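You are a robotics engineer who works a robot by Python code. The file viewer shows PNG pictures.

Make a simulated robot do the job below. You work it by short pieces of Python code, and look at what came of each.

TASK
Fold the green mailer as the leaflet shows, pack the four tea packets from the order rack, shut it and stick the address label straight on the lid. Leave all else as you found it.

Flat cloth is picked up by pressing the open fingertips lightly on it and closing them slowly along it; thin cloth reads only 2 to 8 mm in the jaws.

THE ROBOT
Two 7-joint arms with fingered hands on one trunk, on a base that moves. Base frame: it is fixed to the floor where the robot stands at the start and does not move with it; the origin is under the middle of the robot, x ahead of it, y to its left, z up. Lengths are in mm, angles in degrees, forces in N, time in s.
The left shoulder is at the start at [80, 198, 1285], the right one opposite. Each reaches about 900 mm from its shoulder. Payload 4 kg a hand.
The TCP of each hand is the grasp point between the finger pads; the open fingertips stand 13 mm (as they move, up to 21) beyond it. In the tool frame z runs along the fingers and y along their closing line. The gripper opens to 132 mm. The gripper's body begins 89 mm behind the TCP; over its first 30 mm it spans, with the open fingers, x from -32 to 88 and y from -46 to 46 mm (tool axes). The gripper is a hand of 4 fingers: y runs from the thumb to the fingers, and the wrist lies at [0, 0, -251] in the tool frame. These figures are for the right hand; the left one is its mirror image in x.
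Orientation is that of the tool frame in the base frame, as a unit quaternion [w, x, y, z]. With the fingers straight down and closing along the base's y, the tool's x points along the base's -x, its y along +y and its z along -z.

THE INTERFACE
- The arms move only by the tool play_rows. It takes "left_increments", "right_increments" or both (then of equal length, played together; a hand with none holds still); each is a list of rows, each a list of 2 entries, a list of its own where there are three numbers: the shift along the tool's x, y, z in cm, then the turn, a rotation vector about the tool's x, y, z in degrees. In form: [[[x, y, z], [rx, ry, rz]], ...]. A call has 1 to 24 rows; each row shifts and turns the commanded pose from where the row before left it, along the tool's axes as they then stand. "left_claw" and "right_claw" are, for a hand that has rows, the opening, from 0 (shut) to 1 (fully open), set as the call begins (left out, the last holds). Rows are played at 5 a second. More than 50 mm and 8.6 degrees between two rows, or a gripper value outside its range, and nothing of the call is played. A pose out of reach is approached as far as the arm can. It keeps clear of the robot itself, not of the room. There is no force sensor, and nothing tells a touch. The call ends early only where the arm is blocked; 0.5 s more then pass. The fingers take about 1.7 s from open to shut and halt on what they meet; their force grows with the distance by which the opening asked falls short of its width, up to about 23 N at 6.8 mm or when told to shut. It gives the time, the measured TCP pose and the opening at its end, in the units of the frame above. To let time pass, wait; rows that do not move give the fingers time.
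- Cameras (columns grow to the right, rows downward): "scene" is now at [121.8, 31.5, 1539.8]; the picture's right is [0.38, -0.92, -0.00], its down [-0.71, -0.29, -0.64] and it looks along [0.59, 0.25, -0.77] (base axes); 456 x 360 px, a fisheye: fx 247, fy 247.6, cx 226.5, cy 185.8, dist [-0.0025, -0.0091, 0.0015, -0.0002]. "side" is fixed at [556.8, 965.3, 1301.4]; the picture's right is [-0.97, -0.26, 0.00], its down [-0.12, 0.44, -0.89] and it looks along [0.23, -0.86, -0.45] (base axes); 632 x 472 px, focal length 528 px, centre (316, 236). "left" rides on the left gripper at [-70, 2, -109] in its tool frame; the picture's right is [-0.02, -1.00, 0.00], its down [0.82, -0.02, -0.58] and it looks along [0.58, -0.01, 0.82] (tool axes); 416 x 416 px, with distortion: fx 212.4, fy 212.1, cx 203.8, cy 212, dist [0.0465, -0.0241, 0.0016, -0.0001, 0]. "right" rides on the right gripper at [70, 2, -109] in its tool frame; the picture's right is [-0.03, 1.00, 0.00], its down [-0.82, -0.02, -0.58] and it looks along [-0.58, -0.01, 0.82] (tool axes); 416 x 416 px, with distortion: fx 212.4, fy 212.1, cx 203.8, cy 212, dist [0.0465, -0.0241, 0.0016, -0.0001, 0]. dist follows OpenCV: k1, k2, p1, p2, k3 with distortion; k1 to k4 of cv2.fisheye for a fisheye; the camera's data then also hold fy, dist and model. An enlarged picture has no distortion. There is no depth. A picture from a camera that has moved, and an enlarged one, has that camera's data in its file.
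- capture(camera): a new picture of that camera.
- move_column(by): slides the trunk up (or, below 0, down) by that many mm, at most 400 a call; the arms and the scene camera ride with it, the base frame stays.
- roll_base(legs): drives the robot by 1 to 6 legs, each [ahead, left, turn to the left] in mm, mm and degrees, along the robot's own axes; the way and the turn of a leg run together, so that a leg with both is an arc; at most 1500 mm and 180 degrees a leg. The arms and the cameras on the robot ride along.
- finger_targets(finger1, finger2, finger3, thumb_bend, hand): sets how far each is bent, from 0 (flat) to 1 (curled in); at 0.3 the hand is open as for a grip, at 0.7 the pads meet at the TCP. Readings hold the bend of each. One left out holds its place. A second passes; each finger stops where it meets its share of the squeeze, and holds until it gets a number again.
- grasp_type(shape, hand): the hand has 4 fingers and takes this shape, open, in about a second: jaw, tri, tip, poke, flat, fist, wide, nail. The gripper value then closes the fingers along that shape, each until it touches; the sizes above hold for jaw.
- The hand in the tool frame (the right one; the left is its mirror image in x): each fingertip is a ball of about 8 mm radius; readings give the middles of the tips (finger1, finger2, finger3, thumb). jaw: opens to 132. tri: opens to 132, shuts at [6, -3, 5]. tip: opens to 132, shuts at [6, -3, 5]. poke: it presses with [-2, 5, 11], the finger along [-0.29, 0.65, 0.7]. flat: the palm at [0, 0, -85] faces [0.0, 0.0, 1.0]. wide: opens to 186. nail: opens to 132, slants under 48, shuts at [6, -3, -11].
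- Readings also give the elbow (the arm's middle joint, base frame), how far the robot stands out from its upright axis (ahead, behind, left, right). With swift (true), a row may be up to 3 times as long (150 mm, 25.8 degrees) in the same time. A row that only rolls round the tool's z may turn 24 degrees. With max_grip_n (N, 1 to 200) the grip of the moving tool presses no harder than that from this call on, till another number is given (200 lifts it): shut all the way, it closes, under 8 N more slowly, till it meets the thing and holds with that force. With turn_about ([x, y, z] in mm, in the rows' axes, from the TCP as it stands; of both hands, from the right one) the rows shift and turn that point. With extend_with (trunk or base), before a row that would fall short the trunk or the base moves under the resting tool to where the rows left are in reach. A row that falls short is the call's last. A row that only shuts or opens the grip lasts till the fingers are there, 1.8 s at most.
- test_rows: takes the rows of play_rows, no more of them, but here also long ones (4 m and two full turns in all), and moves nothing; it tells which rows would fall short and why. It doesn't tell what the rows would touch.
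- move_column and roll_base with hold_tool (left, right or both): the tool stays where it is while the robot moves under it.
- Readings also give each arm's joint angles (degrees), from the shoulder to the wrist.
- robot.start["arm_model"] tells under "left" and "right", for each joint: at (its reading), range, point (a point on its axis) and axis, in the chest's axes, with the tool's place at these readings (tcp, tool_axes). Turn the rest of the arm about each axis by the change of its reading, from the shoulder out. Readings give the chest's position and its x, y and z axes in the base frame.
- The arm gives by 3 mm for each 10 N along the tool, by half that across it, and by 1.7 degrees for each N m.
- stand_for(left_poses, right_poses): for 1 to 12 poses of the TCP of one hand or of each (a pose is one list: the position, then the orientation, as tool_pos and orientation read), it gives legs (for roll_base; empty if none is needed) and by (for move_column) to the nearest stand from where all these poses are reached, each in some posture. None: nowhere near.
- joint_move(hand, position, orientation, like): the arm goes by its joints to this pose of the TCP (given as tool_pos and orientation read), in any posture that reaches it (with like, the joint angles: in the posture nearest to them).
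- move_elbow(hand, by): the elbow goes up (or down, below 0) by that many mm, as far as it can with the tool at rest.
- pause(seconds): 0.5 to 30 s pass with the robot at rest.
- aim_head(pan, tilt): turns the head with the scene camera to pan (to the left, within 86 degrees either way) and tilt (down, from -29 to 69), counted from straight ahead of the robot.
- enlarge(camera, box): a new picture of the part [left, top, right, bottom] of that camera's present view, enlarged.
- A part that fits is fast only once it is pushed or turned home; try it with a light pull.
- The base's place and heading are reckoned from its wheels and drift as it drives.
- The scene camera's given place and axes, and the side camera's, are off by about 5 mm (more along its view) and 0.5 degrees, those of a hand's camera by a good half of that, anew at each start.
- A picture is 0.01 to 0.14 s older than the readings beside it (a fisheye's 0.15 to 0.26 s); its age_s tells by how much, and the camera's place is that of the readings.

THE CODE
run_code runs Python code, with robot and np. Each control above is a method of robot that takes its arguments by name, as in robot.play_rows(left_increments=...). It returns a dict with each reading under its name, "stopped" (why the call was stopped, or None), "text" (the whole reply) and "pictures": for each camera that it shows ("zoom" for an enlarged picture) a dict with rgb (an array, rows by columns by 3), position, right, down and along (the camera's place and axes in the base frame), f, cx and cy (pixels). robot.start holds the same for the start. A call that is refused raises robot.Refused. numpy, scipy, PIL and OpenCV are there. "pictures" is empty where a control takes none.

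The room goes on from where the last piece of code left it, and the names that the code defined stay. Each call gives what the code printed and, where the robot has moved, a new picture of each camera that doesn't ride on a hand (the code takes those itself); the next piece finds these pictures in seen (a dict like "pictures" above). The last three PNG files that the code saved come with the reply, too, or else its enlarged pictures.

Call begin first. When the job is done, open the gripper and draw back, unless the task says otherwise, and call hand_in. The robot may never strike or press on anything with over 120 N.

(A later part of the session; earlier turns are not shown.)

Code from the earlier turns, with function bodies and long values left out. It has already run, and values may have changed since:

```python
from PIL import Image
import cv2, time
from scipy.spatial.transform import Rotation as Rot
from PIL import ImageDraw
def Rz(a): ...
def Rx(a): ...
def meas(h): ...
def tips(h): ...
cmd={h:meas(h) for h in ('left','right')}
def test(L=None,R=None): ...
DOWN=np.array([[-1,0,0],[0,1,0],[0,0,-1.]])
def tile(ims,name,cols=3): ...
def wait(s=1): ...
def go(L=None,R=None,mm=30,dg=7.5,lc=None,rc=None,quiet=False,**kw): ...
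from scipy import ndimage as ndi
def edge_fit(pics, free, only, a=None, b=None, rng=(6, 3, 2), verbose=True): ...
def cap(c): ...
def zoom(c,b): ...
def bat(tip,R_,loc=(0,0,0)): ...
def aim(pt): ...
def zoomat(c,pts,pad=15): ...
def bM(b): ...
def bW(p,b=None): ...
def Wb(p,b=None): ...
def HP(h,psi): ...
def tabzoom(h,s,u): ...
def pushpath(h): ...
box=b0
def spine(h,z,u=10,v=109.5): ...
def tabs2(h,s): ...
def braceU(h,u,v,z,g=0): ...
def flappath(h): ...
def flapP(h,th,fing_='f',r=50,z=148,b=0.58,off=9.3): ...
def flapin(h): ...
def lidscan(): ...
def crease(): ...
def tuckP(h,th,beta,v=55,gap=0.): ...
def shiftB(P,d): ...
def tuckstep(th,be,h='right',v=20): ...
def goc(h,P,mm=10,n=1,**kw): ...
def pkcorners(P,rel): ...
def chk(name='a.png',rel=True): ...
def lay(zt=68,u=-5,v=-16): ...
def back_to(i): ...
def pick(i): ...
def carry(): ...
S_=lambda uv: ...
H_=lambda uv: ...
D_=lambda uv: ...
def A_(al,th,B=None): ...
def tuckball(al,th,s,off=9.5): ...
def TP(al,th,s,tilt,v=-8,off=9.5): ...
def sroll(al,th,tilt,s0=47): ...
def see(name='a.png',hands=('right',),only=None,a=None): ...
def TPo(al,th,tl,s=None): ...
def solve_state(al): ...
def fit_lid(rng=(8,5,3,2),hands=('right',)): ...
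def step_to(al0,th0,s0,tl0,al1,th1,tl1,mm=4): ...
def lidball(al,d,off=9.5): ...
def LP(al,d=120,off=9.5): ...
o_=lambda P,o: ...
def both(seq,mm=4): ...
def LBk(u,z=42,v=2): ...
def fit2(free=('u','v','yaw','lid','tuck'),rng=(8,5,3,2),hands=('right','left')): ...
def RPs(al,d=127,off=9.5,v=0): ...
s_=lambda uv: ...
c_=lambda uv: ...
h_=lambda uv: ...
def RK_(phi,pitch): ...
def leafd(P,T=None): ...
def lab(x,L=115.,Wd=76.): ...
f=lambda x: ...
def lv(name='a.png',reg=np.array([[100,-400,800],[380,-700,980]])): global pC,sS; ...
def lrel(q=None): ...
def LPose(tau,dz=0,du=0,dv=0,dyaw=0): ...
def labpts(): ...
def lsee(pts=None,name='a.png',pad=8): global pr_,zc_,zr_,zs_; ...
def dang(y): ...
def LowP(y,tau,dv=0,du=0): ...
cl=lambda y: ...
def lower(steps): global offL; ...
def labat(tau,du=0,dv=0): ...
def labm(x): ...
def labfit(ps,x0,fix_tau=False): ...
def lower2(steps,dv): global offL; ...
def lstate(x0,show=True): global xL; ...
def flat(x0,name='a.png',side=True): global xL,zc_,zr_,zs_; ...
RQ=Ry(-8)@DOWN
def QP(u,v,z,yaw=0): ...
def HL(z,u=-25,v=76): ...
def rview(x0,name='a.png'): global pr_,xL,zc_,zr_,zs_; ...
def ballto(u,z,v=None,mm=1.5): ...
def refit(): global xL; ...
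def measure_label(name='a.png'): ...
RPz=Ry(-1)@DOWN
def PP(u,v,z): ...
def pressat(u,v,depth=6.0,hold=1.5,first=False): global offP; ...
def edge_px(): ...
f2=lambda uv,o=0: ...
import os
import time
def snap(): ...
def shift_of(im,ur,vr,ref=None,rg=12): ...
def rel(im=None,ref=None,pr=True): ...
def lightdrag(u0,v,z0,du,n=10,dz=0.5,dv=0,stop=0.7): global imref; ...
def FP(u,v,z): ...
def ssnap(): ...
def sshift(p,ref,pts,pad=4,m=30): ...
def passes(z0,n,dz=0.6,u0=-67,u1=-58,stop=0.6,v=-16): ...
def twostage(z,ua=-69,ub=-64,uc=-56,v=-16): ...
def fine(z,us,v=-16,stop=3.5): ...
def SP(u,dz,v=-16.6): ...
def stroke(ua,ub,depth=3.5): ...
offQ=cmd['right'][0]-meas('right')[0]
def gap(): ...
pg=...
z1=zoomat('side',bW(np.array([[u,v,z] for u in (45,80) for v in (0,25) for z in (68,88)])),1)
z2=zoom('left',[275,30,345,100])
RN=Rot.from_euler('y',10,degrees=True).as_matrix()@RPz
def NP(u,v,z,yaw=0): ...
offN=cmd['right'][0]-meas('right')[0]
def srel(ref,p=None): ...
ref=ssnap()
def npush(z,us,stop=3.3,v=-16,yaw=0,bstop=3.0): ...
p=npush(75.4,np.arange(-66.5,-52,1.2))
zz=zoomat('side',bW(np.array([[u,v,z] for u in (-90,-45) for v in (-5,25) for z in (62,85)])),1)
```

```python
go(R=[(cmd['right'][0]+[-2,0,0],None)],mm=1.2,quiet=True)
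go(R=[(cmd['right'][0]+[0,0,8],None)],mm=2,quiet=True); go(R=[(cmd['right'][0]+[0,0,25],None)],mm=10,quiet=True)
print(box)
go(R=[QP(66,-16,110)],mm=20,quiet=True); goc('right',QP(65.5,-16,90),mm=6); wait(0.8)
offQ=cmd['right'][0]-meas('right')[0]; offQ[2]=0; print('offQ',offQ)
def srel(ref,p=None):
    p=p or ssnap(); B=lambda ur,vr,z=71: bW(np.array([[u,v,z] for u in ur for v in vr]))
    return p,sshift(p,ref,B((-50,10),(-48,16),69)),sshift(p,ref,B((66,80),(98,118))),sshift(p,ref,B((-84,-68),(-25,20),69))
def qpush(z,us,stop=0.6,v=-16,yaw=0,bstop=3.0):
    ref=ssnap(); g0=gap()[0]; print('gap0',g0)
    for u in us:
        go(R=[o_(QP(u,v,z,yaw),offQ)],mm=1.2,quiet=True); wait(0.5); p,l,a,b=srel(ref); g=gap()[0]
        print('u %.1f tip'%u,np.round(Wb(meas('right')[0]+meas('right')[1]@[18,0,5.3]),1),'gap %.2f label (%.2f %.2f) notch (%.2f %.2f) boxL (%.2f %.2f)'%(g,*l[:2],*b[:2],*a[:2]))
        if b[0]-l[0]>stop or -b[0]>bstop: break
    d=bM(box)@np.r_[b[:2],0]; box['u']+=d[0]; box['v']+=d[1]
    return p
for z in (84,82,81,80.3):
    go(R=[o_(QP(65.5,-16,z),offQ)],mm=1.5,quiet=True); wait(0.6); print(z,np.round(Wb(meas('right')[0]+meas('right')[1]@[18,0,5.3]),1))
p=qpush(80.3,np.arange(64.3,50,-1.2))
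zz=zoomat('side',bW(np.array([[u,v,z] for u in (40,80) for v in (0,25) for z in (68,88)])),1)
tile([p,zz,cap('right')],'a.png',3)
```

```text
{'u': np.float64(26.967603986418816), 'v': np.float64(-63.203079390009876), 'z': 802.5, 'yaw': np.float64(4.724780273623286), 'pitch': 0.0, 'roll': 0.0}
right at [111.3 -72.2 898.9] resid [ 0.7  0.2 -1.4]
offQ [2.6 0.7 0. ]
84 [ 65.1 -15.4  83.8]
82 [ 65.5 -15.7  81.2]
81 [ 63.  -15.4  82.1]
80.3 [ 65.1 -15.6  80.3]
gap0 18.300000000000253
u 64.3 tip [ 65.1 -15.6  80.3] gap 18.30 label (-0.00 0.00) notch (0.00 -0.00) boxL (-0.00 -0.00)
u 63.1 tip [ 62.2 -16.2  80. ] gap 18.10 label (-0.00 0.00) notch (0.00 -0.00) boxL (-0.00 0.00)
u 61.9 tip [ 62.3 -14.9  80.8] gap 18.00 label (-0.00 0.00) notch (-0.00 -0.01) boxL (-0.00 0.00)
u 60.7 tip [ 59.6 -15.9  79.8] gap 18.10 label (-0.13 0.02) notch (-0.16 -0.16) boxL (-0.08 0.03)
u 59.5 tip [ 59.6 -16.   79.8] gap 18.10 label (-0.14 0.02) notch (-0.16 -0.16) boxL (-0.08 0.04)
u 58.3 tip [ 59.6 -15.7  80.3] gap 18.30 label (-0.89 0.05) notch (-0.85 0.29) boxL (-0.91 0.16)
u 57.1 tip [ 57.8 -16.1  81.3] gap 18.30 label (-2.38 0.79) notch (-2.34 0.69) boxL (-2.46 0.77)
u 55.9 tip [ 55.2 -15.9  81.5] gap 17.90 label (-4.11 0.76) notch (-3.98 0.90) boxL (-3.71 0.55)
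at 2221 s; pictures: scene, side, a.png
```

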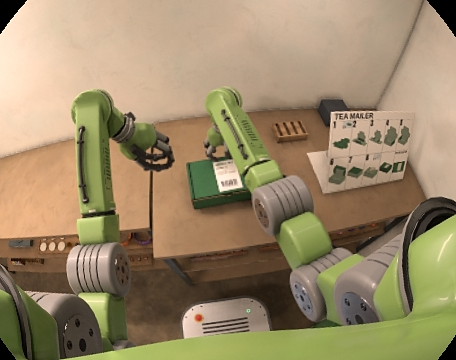

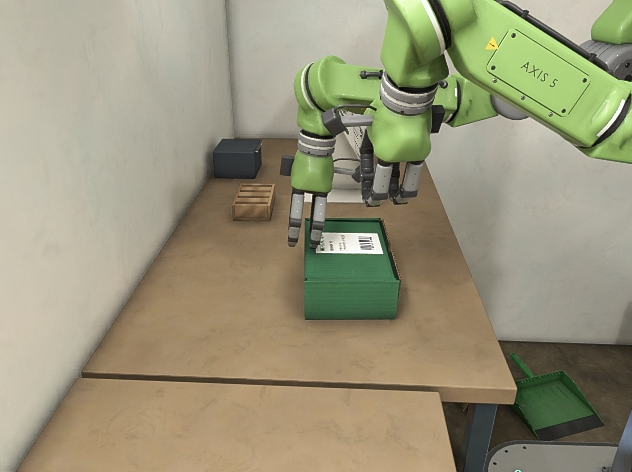

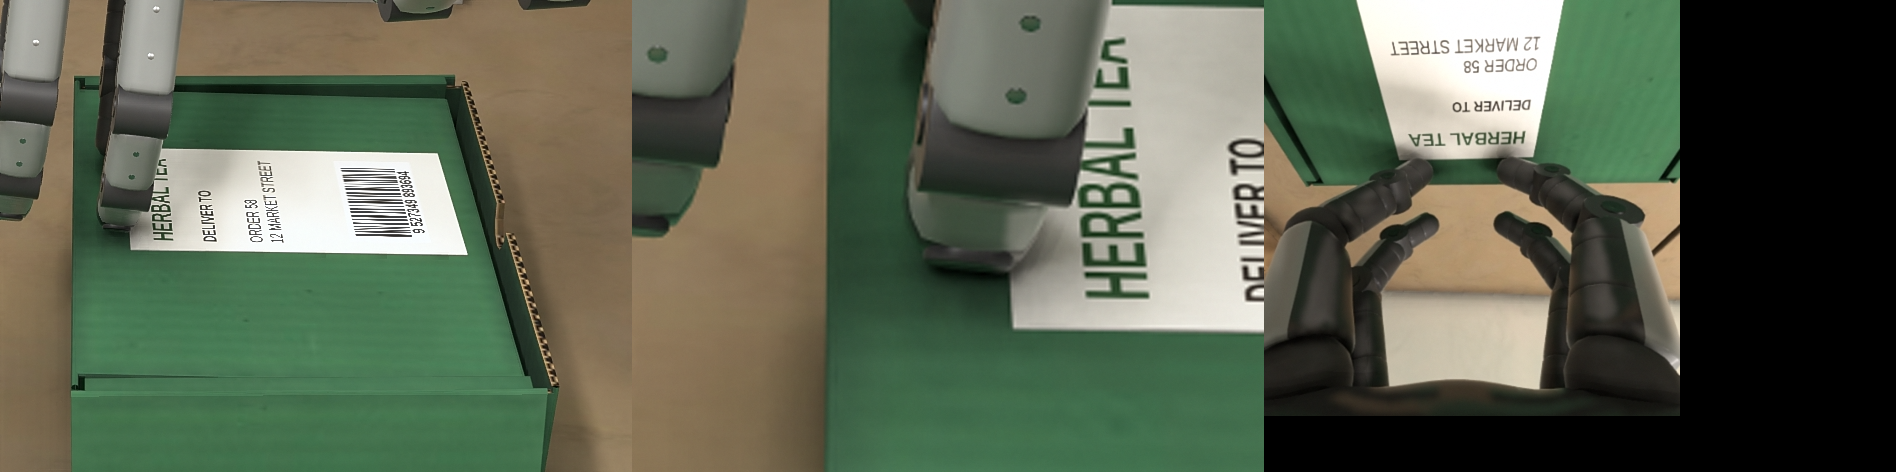

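```python
go(R=[(cmd['right'][0]+[3,0,0],None)],mm=1.2,quiet=True)
go(R=[(cmd['right'][0]+[0,0,8],None)],mm=2,quiet=True); go(R=[(cmd['right'][0]+[0,0,50],None)],mm=12,quiet=True)
go(R=[(np.array([0.,-130,1000]),RPz)],mm=20,quiet=True)
aim([15,-560,950]); wait(0.8)
p=cap('scene'); Image.fromarray(p['rgb']).resize((1368,1080),Image.LANCZOS).save('a.png')
```

```text
at 2229 s; pictures: scene, side, a.png
```

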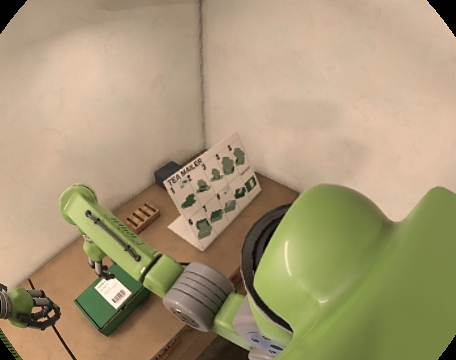

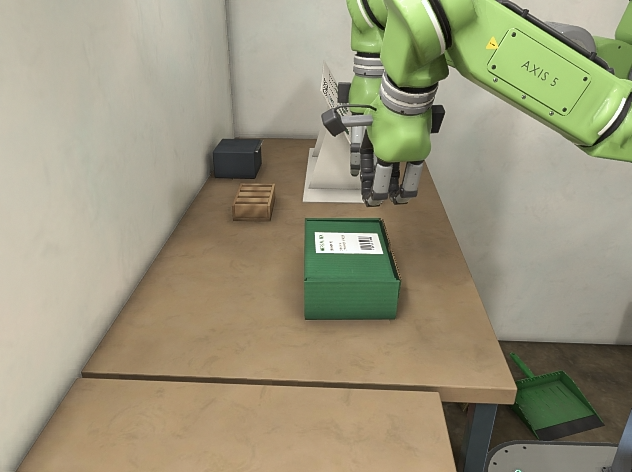

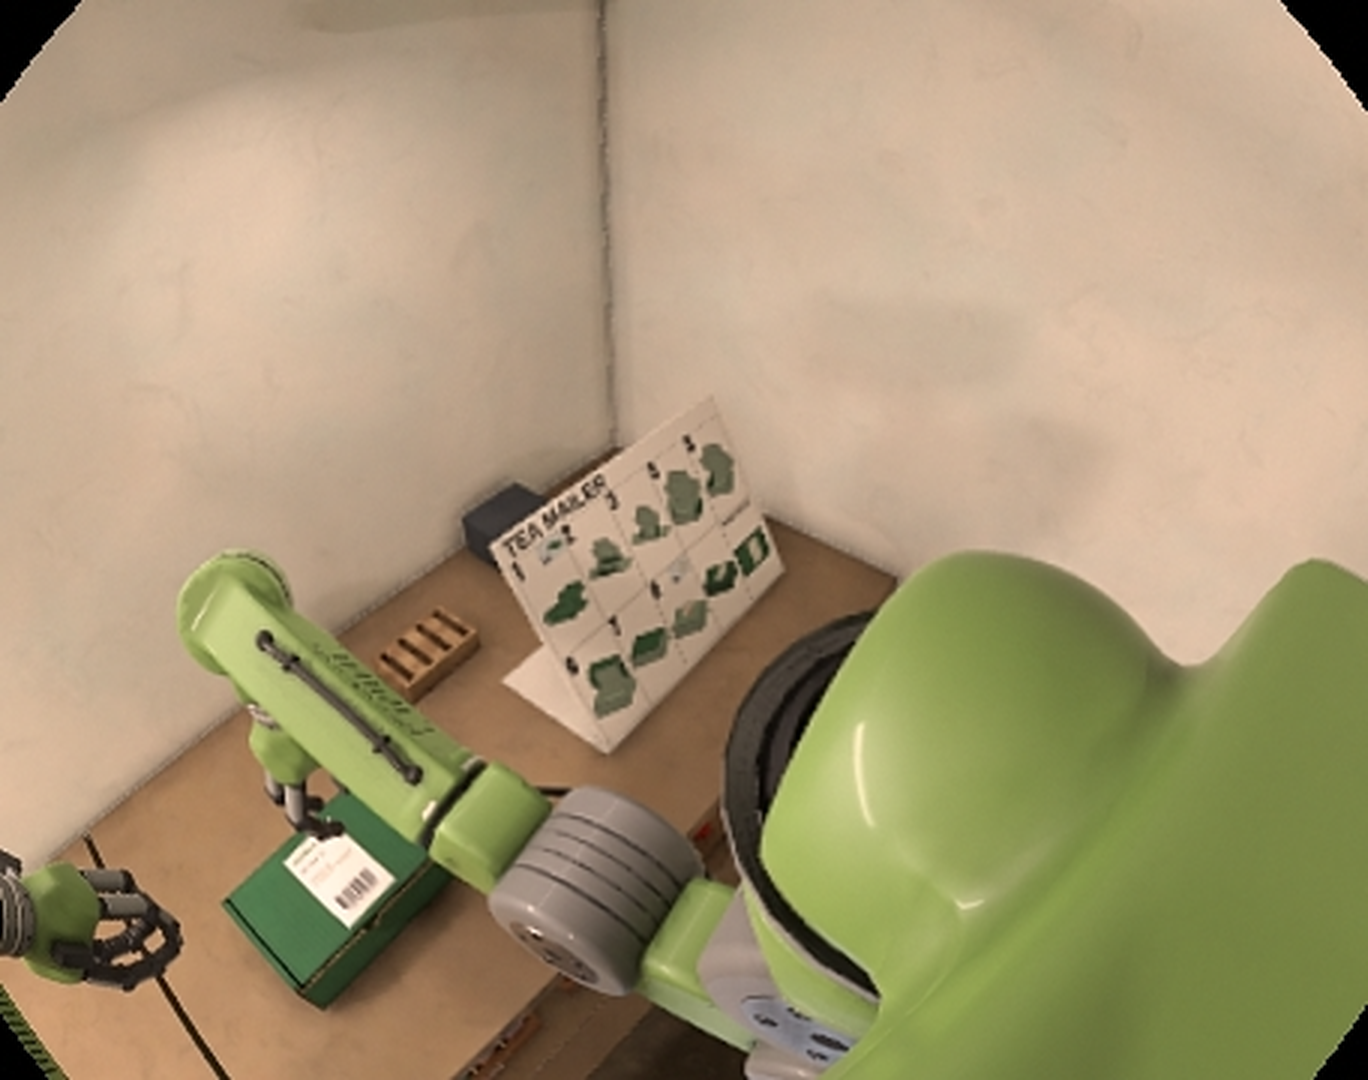

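```python
zs=[zoom('scene',[238,172,264,198]) for _ in range(3)]
A=np.mean([z['rgb'].astype(np.float32) for z in zs],0)
print(A.shape)
Image.fromarray(A.astype(np.uint8)).resize((A.shape[1]*3,A.shape[0]*3),Image.BICUBIC).save('a.png')
z6=zoom('scene',[188,205,232,245]); Image.fromarray(z6['rgb']).resize((z6['rgb'].shape[1]*3,z6['rgb'].shape[0]*3),Image.BICUBIC).save('b.png')
```

```text
(456, 456, 3)
at 2229 s; pictures: a.png, b.png
```

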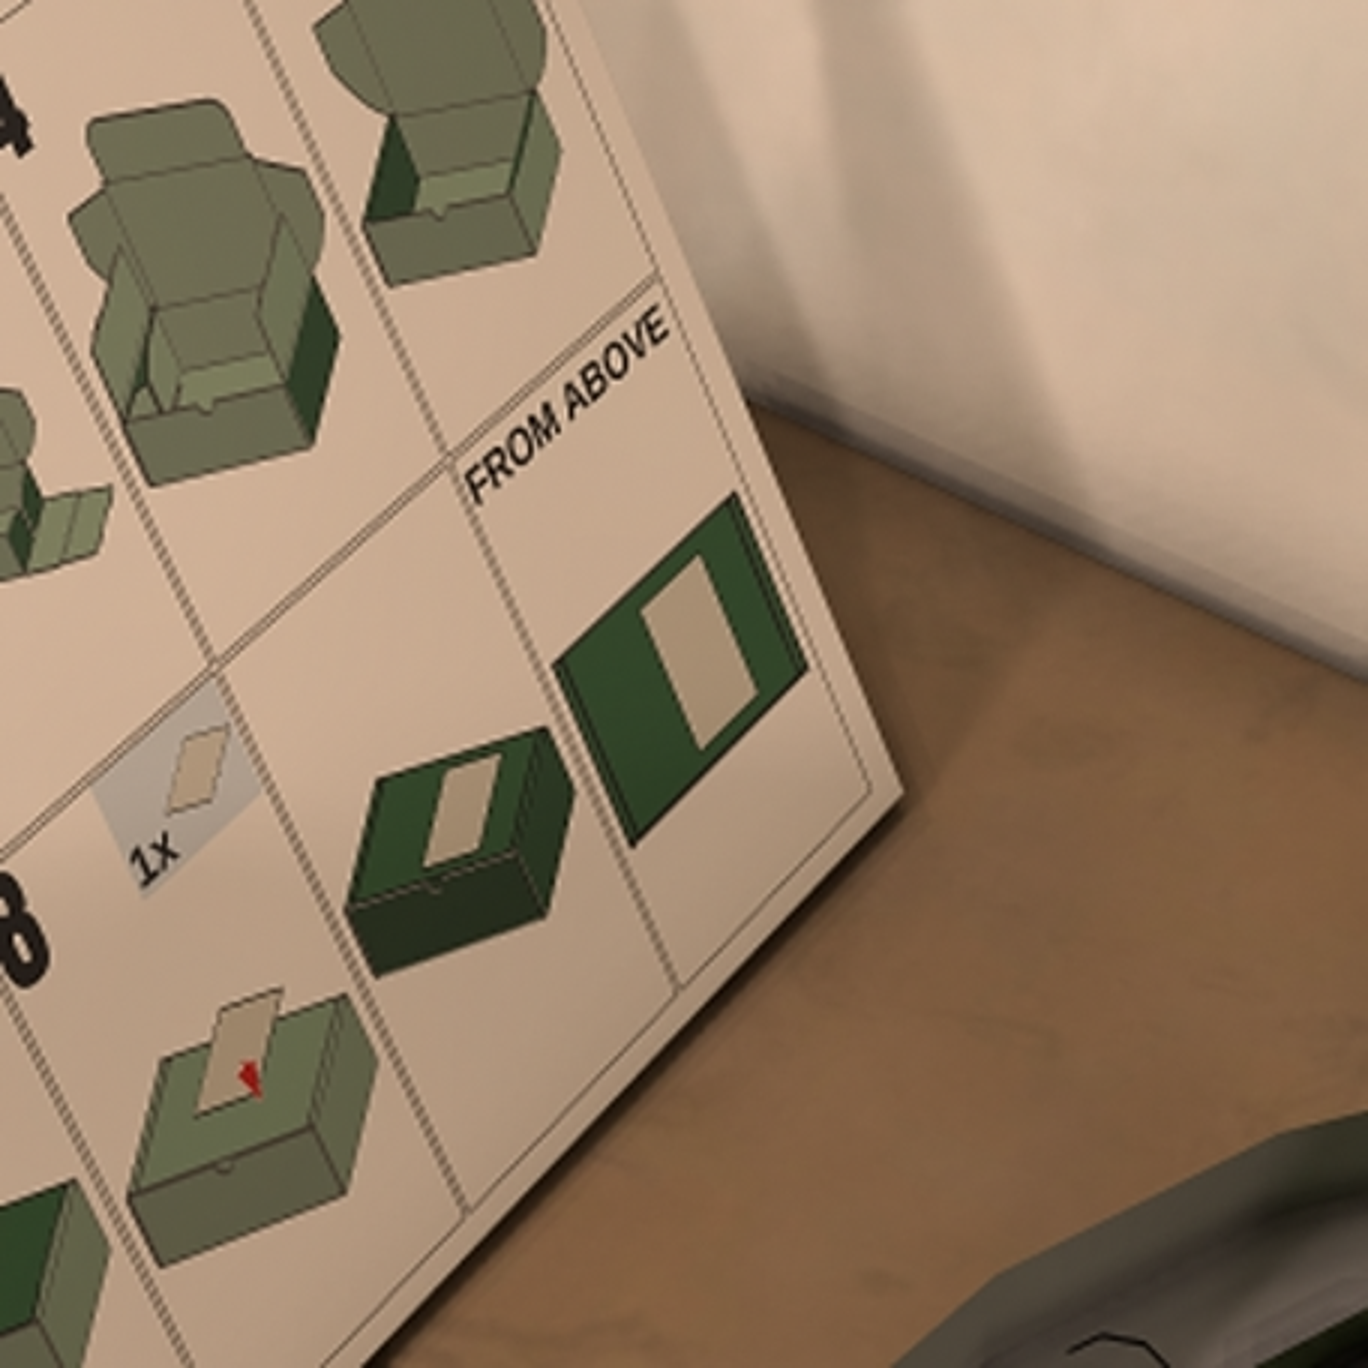

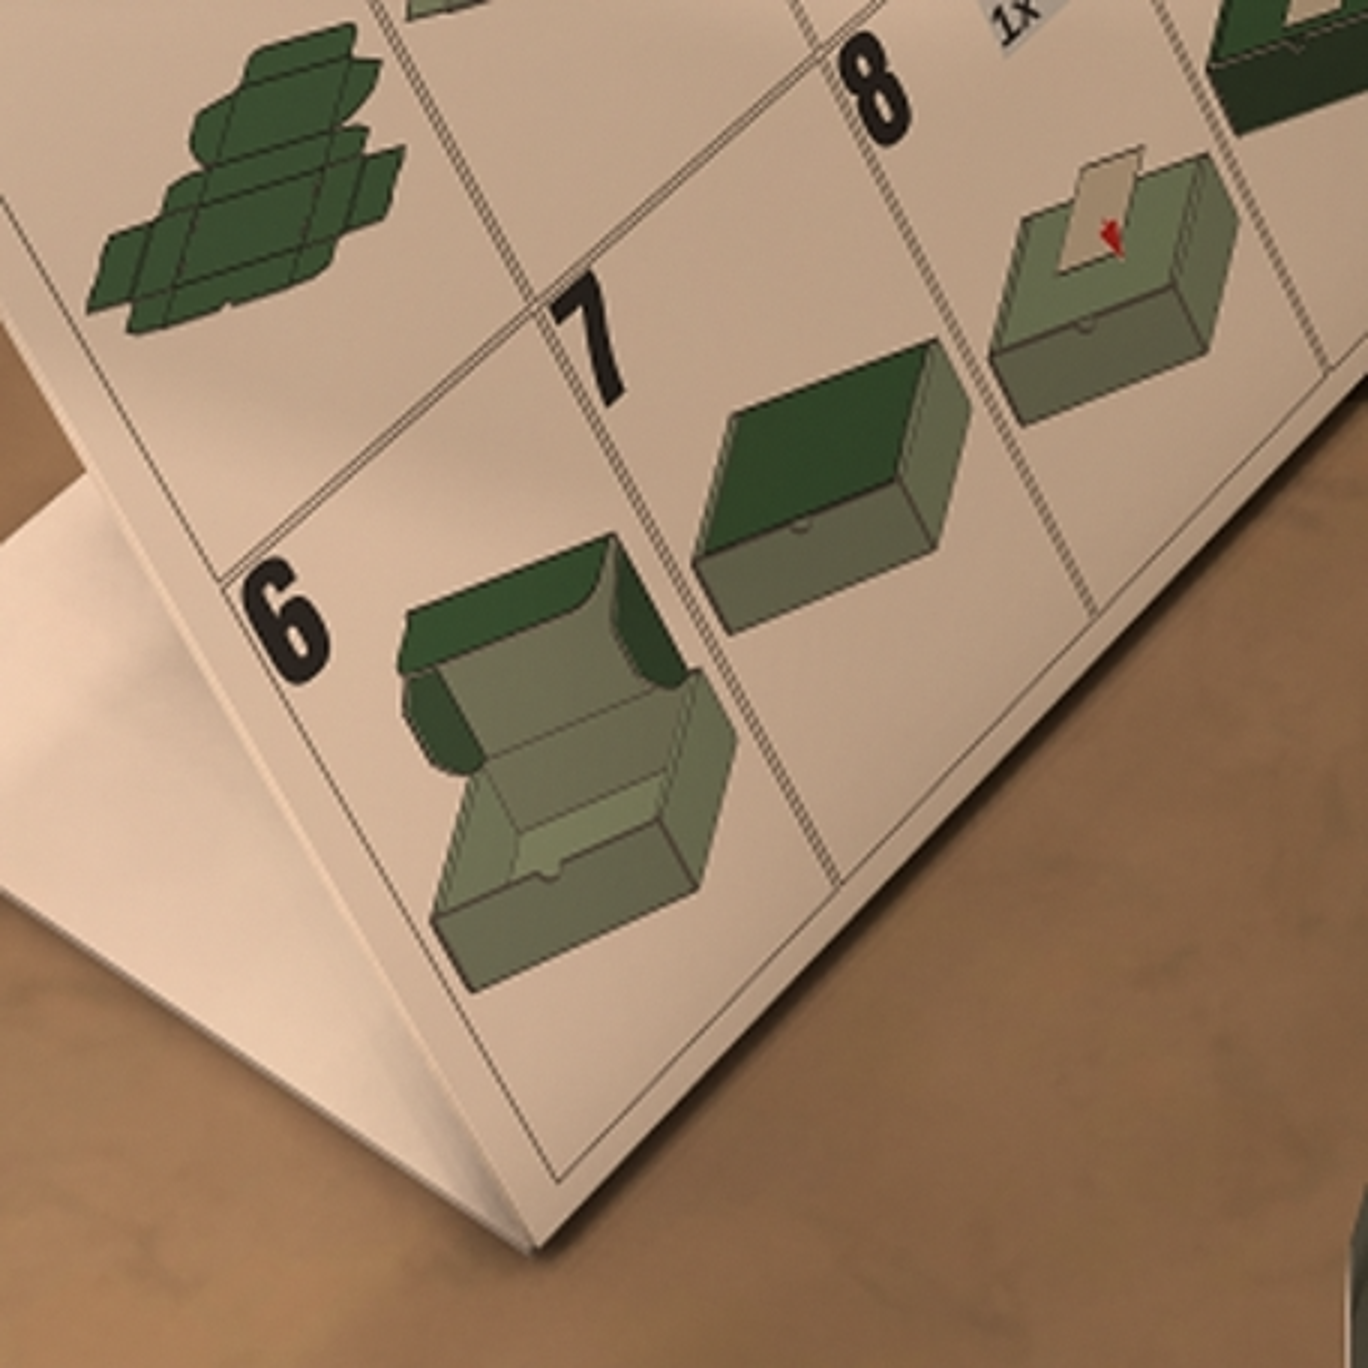

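```python
src=np.float32([[554,664],[736,491],[807,667],[633,847]]); W2,D2=115.5,73.5
dst=np.float32([[D2,W2],[D2,-W2],[-D2,-W2],[-D2,W2]])
H=cv2.getPerspectiveTransform(src,dst)
L=cv2.perspectiveTransform(np.float32([[[640,609],[700,554],[760,692],[701,751]]]),H)[0]; print(L.round(1),L.mean(0).round(1))
M=np.array([[0,-4,4*125],[-4,0,4*85],[0,0,1.]])@H
big=np.array(Image.fromarray(A.astype(np.uint8)).resize((1368,1368),Image.BICUBIC))
W_=cv2.warpPerspective(big,M,(1000,680),flags=cv2.INTER_CUBIC); Image.fromarray(W_).save('a.png')
r=W_[...,0].astype(float); col_=r[:,520:620].mean(1); row_=r[250:430].mean(0)
g=np.gradient(ndi.gaussian_filter1d(col_,2)); print('u edges',[(round(85-i/4,1),round(g[i],1)) for i in range(2,678) if abs(g[i])>2 and abs(g[i])>=abs(g[i-1]) and abs(g[i])>abs(g[i+1])])
g=np.gradient(ndi.gaussian_filter1d(row_,2)); print('v edges',[(round(125-i/4,1),round(g[i],1)) for i in range(2,998) if abs(g[i])>2 and abs(g[i])>=abs(g[i-1]) and abs(g[i])>abs(g[i+1])])
```

```text
[[ 58.2  19.9]
 [ 56.7 -56.5]
 [-59.5 -59.7]
 [-58.6  18.6]] [ -0.8 -19.4]
u edges [(75.5, np.float64(-10.1)), (57.2, np.float64(8.6)), (-58.0, np.float64(-8.0)), (-70.0, np.float64(-2.1)), (-74.8, np.float64(9.2))]
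v edges [(124.2, np.float64(2.1)), (118.8, np.float64(-7.9)), (19.8, np.float64(6.0)), (-56.0, np.float64(-5.6)), (-116.8, np.float64(7.1)), (-123.8, np.float64(-2.9))]
at 2229 s; pictures: a.png
```

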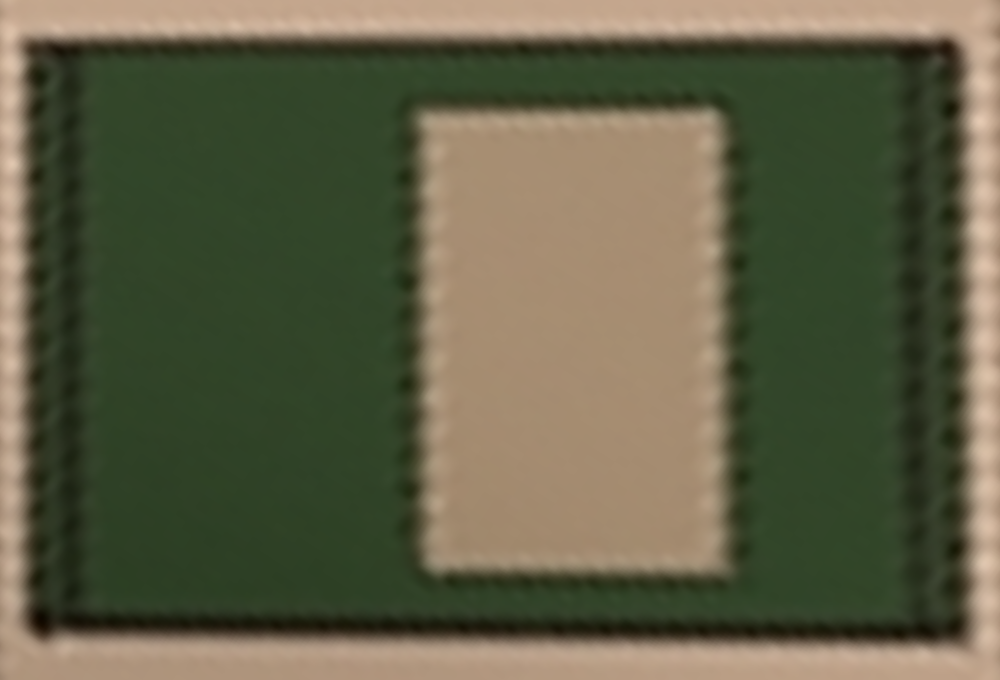

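```python
names={n:globals()[n].__code__.co_filename for n in ['labfit','QP','refit','rview','PP','pressat','HL','measure_label'] if n in globals()}
aim(bW([0,0,60])); wait(0.5)
go(R=[QP(66,-16,125),QP(66,-16,110)],mm=20,quiet=True); goc('right',QP(67,-16,90),mm=6); wait(0.8)
offQ=cmd['right'][0]-meas('right')[0]; offQ[2]=0; print('offQ',offQ)
for z in (84,82,80.5,79.2):
    go(R=[o_(QP(67,-16,z),offQ)],mm=1.5,quiet=True); wait(0.6); print(z,np.round(Wb(meas('right')[0]+meas('right')[1]@[18,0,5.3]),1))
p=qpush(79.2,np.arange(65.8,48,-1.2),bstop=4.0)
zz=zoomat('side',bW(np.array([[u,v,z] for u in (40,80) for v in (0,25) for z in (68,88)])),1)
tile([p,zz,cap('right')],'a.png',3)
```

```text
right at [108.3 -71.6 900.3] resid [0.3 0.  0. ]
offQ [ 1.6 -0.8  0. ]
84 [ 66.5 -17.   83.4]
82 [ 66.5 -17.   81.7]
80.5 [ 66.1 -15.9  80.9]
79.2 [ 66.  -15.8  80.7]
gap0 18.20000000000025
u 65.8 tip [ 65.7 -16.   80.4] gap 18.10 label (-0.00 0.00) notch (-0.00 -0.01) boxL (-0.00 -0.00)
u 64.6 tip [ 64.4 -15.8  81.5] gap 18.30 label (-0.01 0.00) notch (-0.00 -0.01) boxL (-0.00 -0.00)
u 63.4 tip [ 64.8 -16.8  81. ] gap 18.10 label (-0.01 0.00) notch (-0.01 -0.02) boxL (-0.00 0.00)
u 62.2 tip [ 61.7 -16.5  80.7] gap 18.00 label (-0.02 0.00) notch (-0.02 -0.03) boxL (-0.01 -0.01)
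u 61.0 tip [ 61.2 -17.   81.3] gap 18.30 label (-0.05 0.01) notch (-0.06 -0.07) boxL (-0.03 0.01)
u 59.8 tip [ 59.1 -15.2  81.2] gap 18.30 label (-0.43 0.04) notch (-0.44 -0.01) boxL (-0.32 0.06)
u 58.6 tip [ 57.7 -16.5  80.6] gap 18.20 label (-2.13 0.75) notch (-2.06 0.64) boxL (-1.85 0.40)
u 57.4 tip [ 56.9 -16.8  80.1] gap 18.00 label (-3.41 0.93) notch (-3.38 1.24) boxL (-2.76 0.40)
u 56.2 tip [ 56.3 -17.1  80. ] gap 18.10 label (-3.74 0.94) notch (-3.67 1.41) boxL (-2.91 0.37)
u 55.0 tip [ 54.  -15.7  80.4] gap 18.00 label (-5.14 0.91) notch (-5.06 1.09) boxL (-4.70 0.73)
at 2252 s; pictures: scene, side, a.png
```

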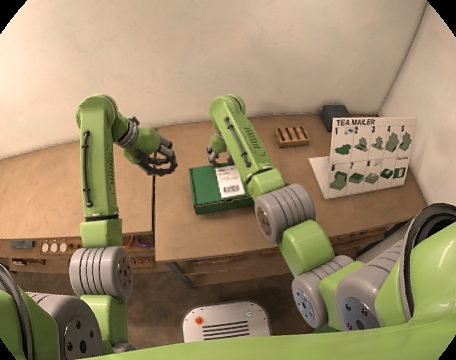

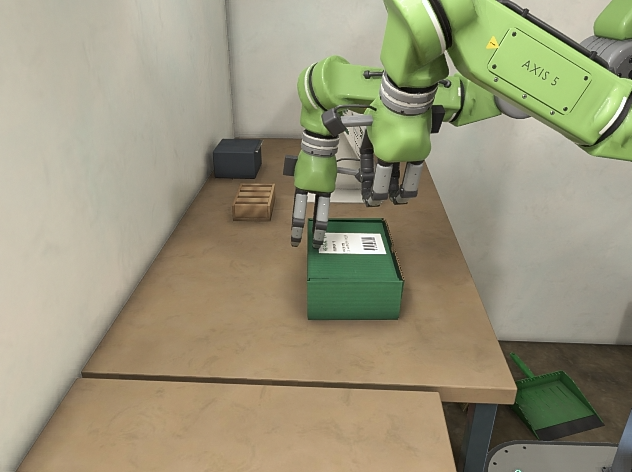

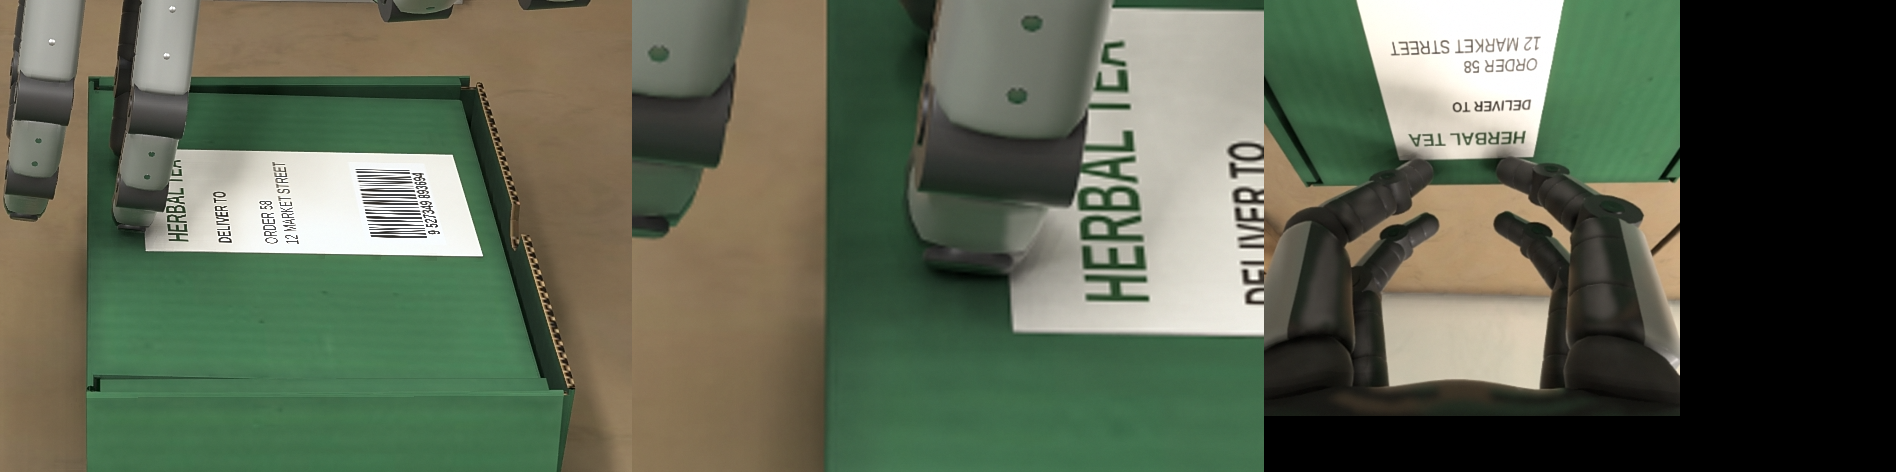

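```python
go(R=[(cmd['right'][0]+[3,0,0],None)],mm=1.2,quiet=True)
go(R=[(cmd['right'][0]+[0,0,8],None)],mm=2,quiet=True); go(R=[(cmd['right'][0]+[0,0,40],None)],mm=12,quiet=True)
import json
fs=sorted([f for f in os.listdir('pics') if f.endswith('_side.png')],key=lambda f:int(f.split('_')[0]))
print(len(fs),[(f.split('_')[0],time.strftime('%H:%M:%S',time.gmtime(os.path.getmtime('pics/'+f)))) for f in fs[-75:]])
```

```text
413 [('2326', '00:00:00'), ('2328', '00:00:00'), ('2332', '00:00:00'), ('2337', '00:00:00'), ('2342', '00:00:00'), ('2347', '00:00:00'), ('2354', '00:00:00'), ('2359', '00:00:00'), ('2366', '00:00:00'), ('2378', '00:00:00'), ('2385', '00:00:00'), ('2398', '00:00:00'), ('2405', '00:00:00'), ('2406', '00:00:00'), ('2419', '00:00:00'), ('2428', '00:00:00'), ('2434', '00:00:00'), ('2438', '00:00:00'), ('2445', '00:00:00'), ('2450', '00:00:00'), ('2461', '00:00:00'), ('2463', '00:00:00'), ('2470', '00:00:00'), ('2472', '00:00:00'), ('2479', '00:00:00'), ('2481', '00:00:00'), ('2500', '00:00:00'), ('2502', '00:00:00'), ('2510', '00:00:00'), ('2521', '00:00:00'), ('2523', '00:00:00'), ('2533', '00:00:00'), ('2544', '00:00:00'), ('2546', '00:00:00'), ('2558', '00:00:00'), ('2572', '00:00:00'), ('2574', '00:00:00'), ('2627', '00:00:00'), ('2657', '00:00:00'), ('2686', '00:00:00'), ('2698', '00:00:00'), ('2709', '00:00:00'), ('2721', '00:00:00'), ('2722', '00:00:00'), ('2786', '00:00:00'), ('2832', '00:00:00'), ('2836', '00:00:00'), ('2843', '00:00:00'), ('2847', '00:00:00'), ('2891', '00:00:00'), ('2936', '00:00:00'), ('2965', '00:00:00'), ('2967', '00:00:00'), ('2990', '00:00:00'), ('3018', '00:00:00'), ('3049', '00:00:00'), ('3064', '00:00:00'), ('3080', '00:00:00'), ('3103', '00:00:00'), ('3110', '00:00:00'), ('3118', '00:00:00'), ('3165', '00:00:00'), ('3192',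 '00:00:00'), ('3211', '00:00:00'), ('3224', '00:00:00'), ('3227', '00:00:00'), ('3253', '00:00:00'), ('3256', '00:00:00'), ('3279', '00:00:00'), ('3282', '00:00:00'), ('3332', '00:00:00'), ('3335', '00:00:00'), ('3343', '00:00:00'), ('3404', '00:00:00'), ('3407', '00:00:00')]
at 2255 s; pictures: scene, side
```

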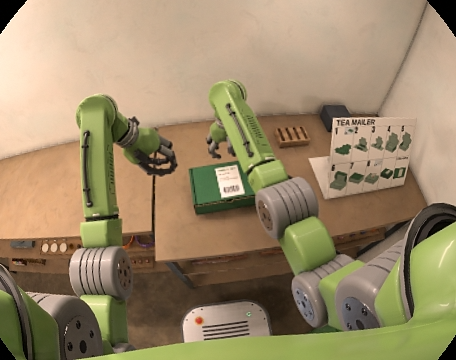

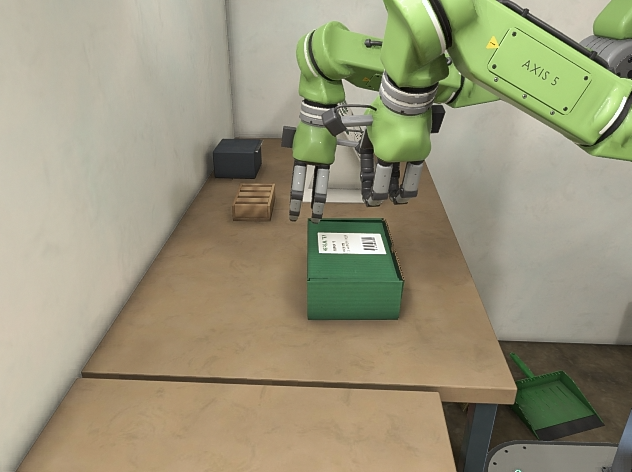

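```python
ids=[2398,2406,2419,2428,2434,2438,2445,2450,2463,2472,2481,2502,2510,2523,2533,2546,2558,2574,2627,2657]
ims=[]
for i in ids:
    im=Image.open('pics/%d_side.png'%i).convert('RGB').crop((280,200,420,325)).resize((392,350),Image.BICUBIC); ImageDraw.Draw(im).text((4,4),str(i),fill=(255,0,0)); ims.append(im)
tile(ims,'a.png',5)
```

```text
at 2255 s; pictures: a.png
```

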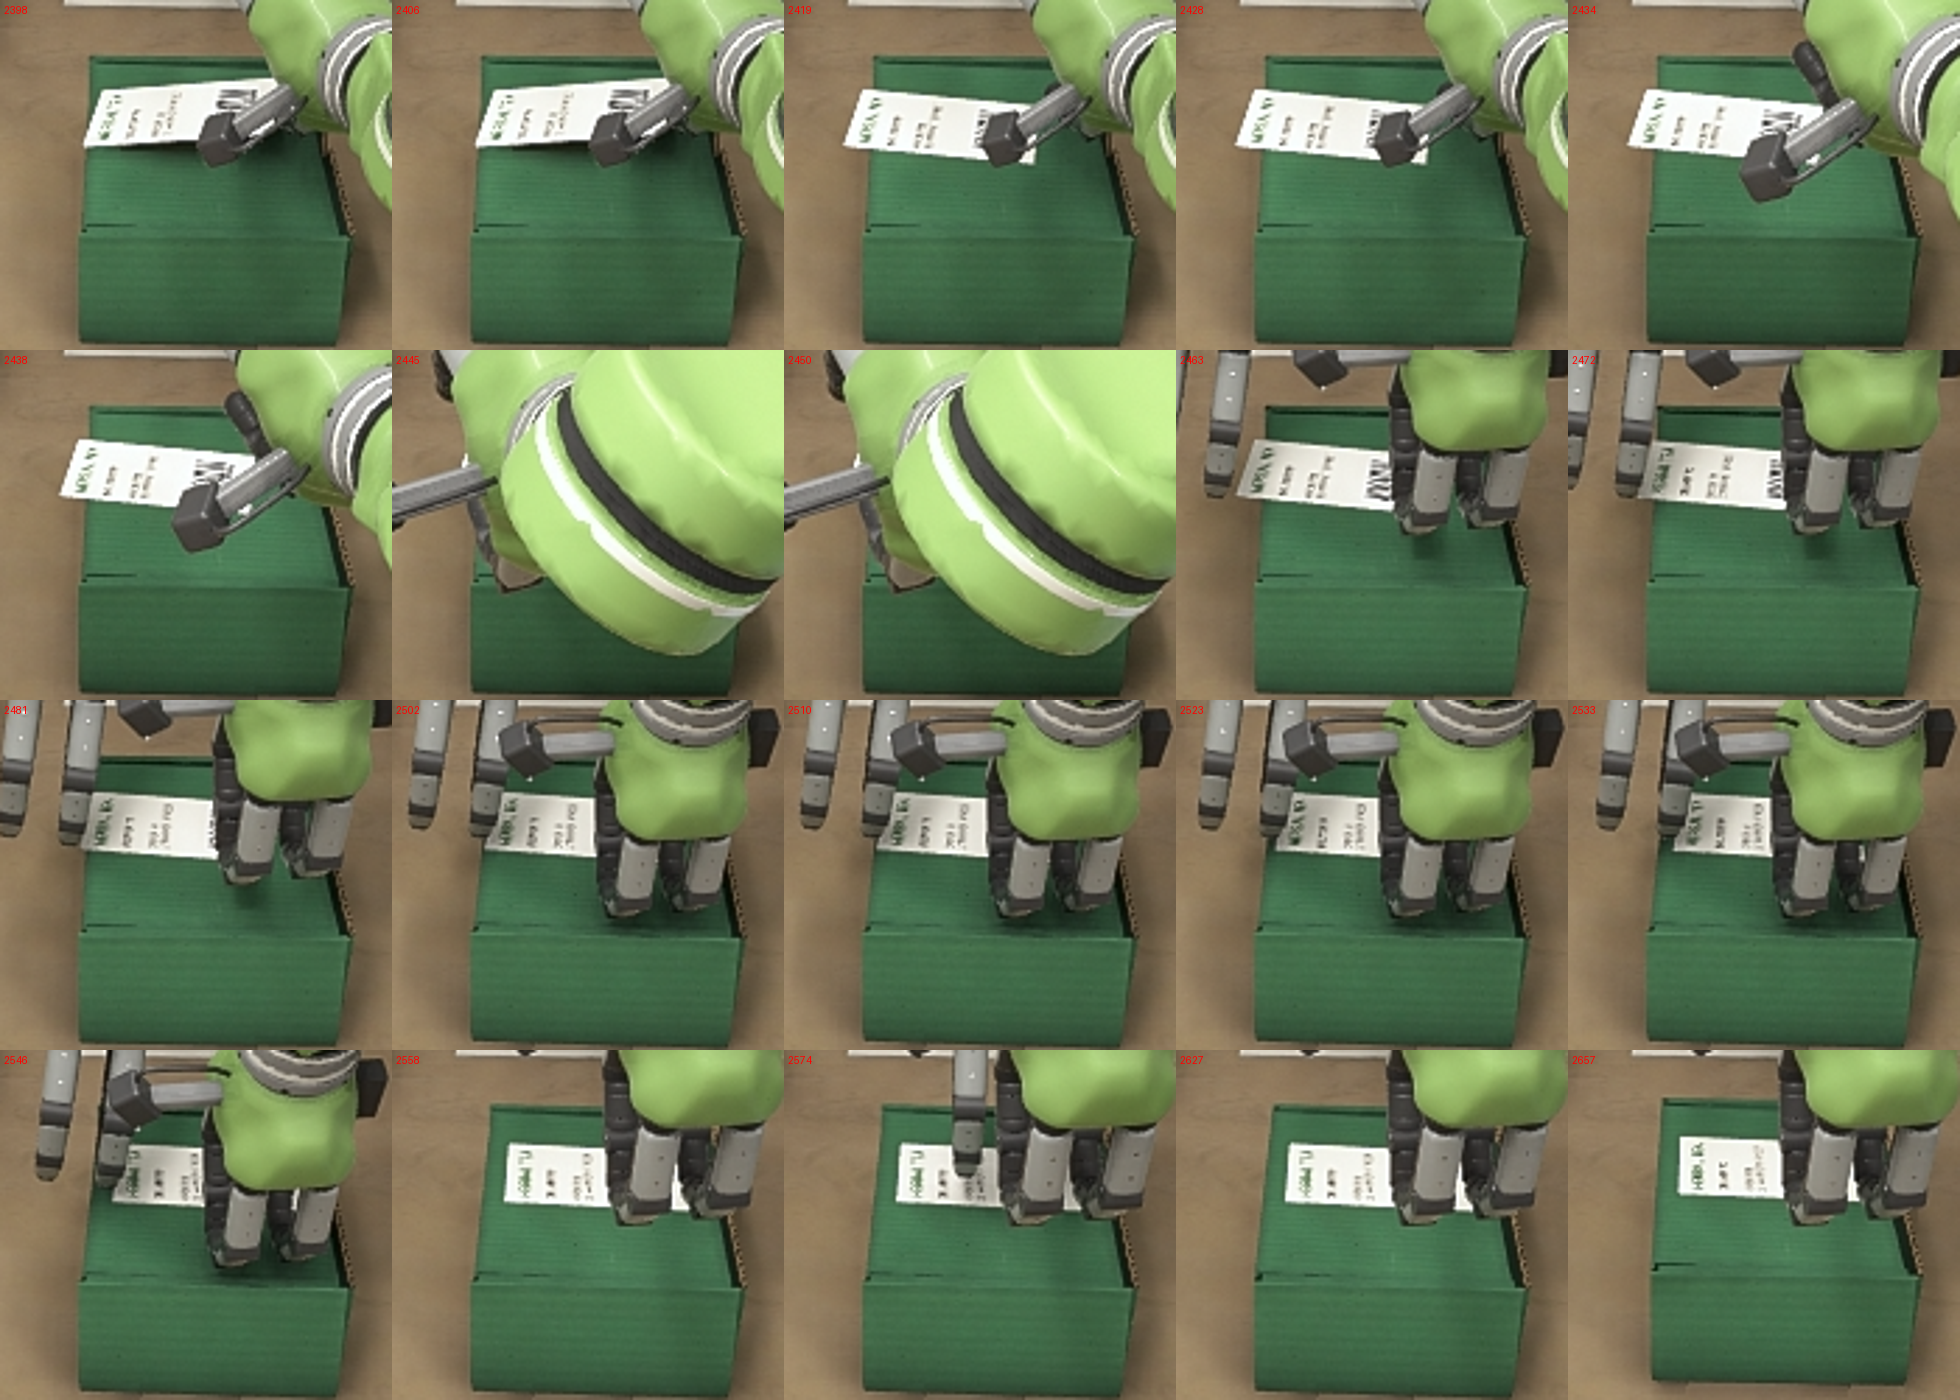

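```python
go(R=[(np.array([20.,-130,985]),RPz),(np.array([45.,-200,990]),Rx(30)@DOWN)],mm=20,quiet=True); wait(0.8)
reg=bW(np.array([[u,v,z] for u in (-85,85) for v in (-120,120) for z in (0,72)])); z=zoomat('scene',reg,4)
a_,b_=edge_fit([z],['u','v','yaw'],['F','SL','SR','B'],rng=(8,5,3)); box.update(b_)
measure_label()
for n in ('ang','ANG','A0','angles'): 
    if n in globals(): print(n,globals()[n])
zs=zoomat('side',bW(np.array([[u,v,z] for u in (-90,85) for v in (-118,118) for z in (0,75)])),2)
Image.fromarray(zs['rgb']).resize((zs['rgb'].shape[1]*2,zs['rgb'].shape[0]*2),Image.BICUBIC).save('b.png')
```

```text
{'u': 18.0, 'v': -62.5, 'yaw': 4.7} n [173] med 1.15
{'u': 17.6, 'v': -62.2, 'yaw': 4.4} n [153] med 0.39
label L at 21.6 slope -1.17 deg
label R at -54.3 slope 0.39 deg
gap L at 103.6 slope -0.08 deg
gap R at -105.0 slope -0.65 deg
label far at 56.9 slope -0.76 deg
label near at -60.0 slope -0.68 deg
hinge at 75.4 slope 0.17 deg
ang {'F': 86, 'B': 89.6, 'lid': 91.4, 'dL': 88, 'eBL': 90, 'eBR': 90, 'dR': 88, 'eFL': 90, 'eFR': 90, 'SL': 89, 'IL': 180, 'SR': 89, 'IR': 180, 'tuck': 90}
ANG 12.3
at 2259 s; pictures: scene, side, a.png, b.png
```

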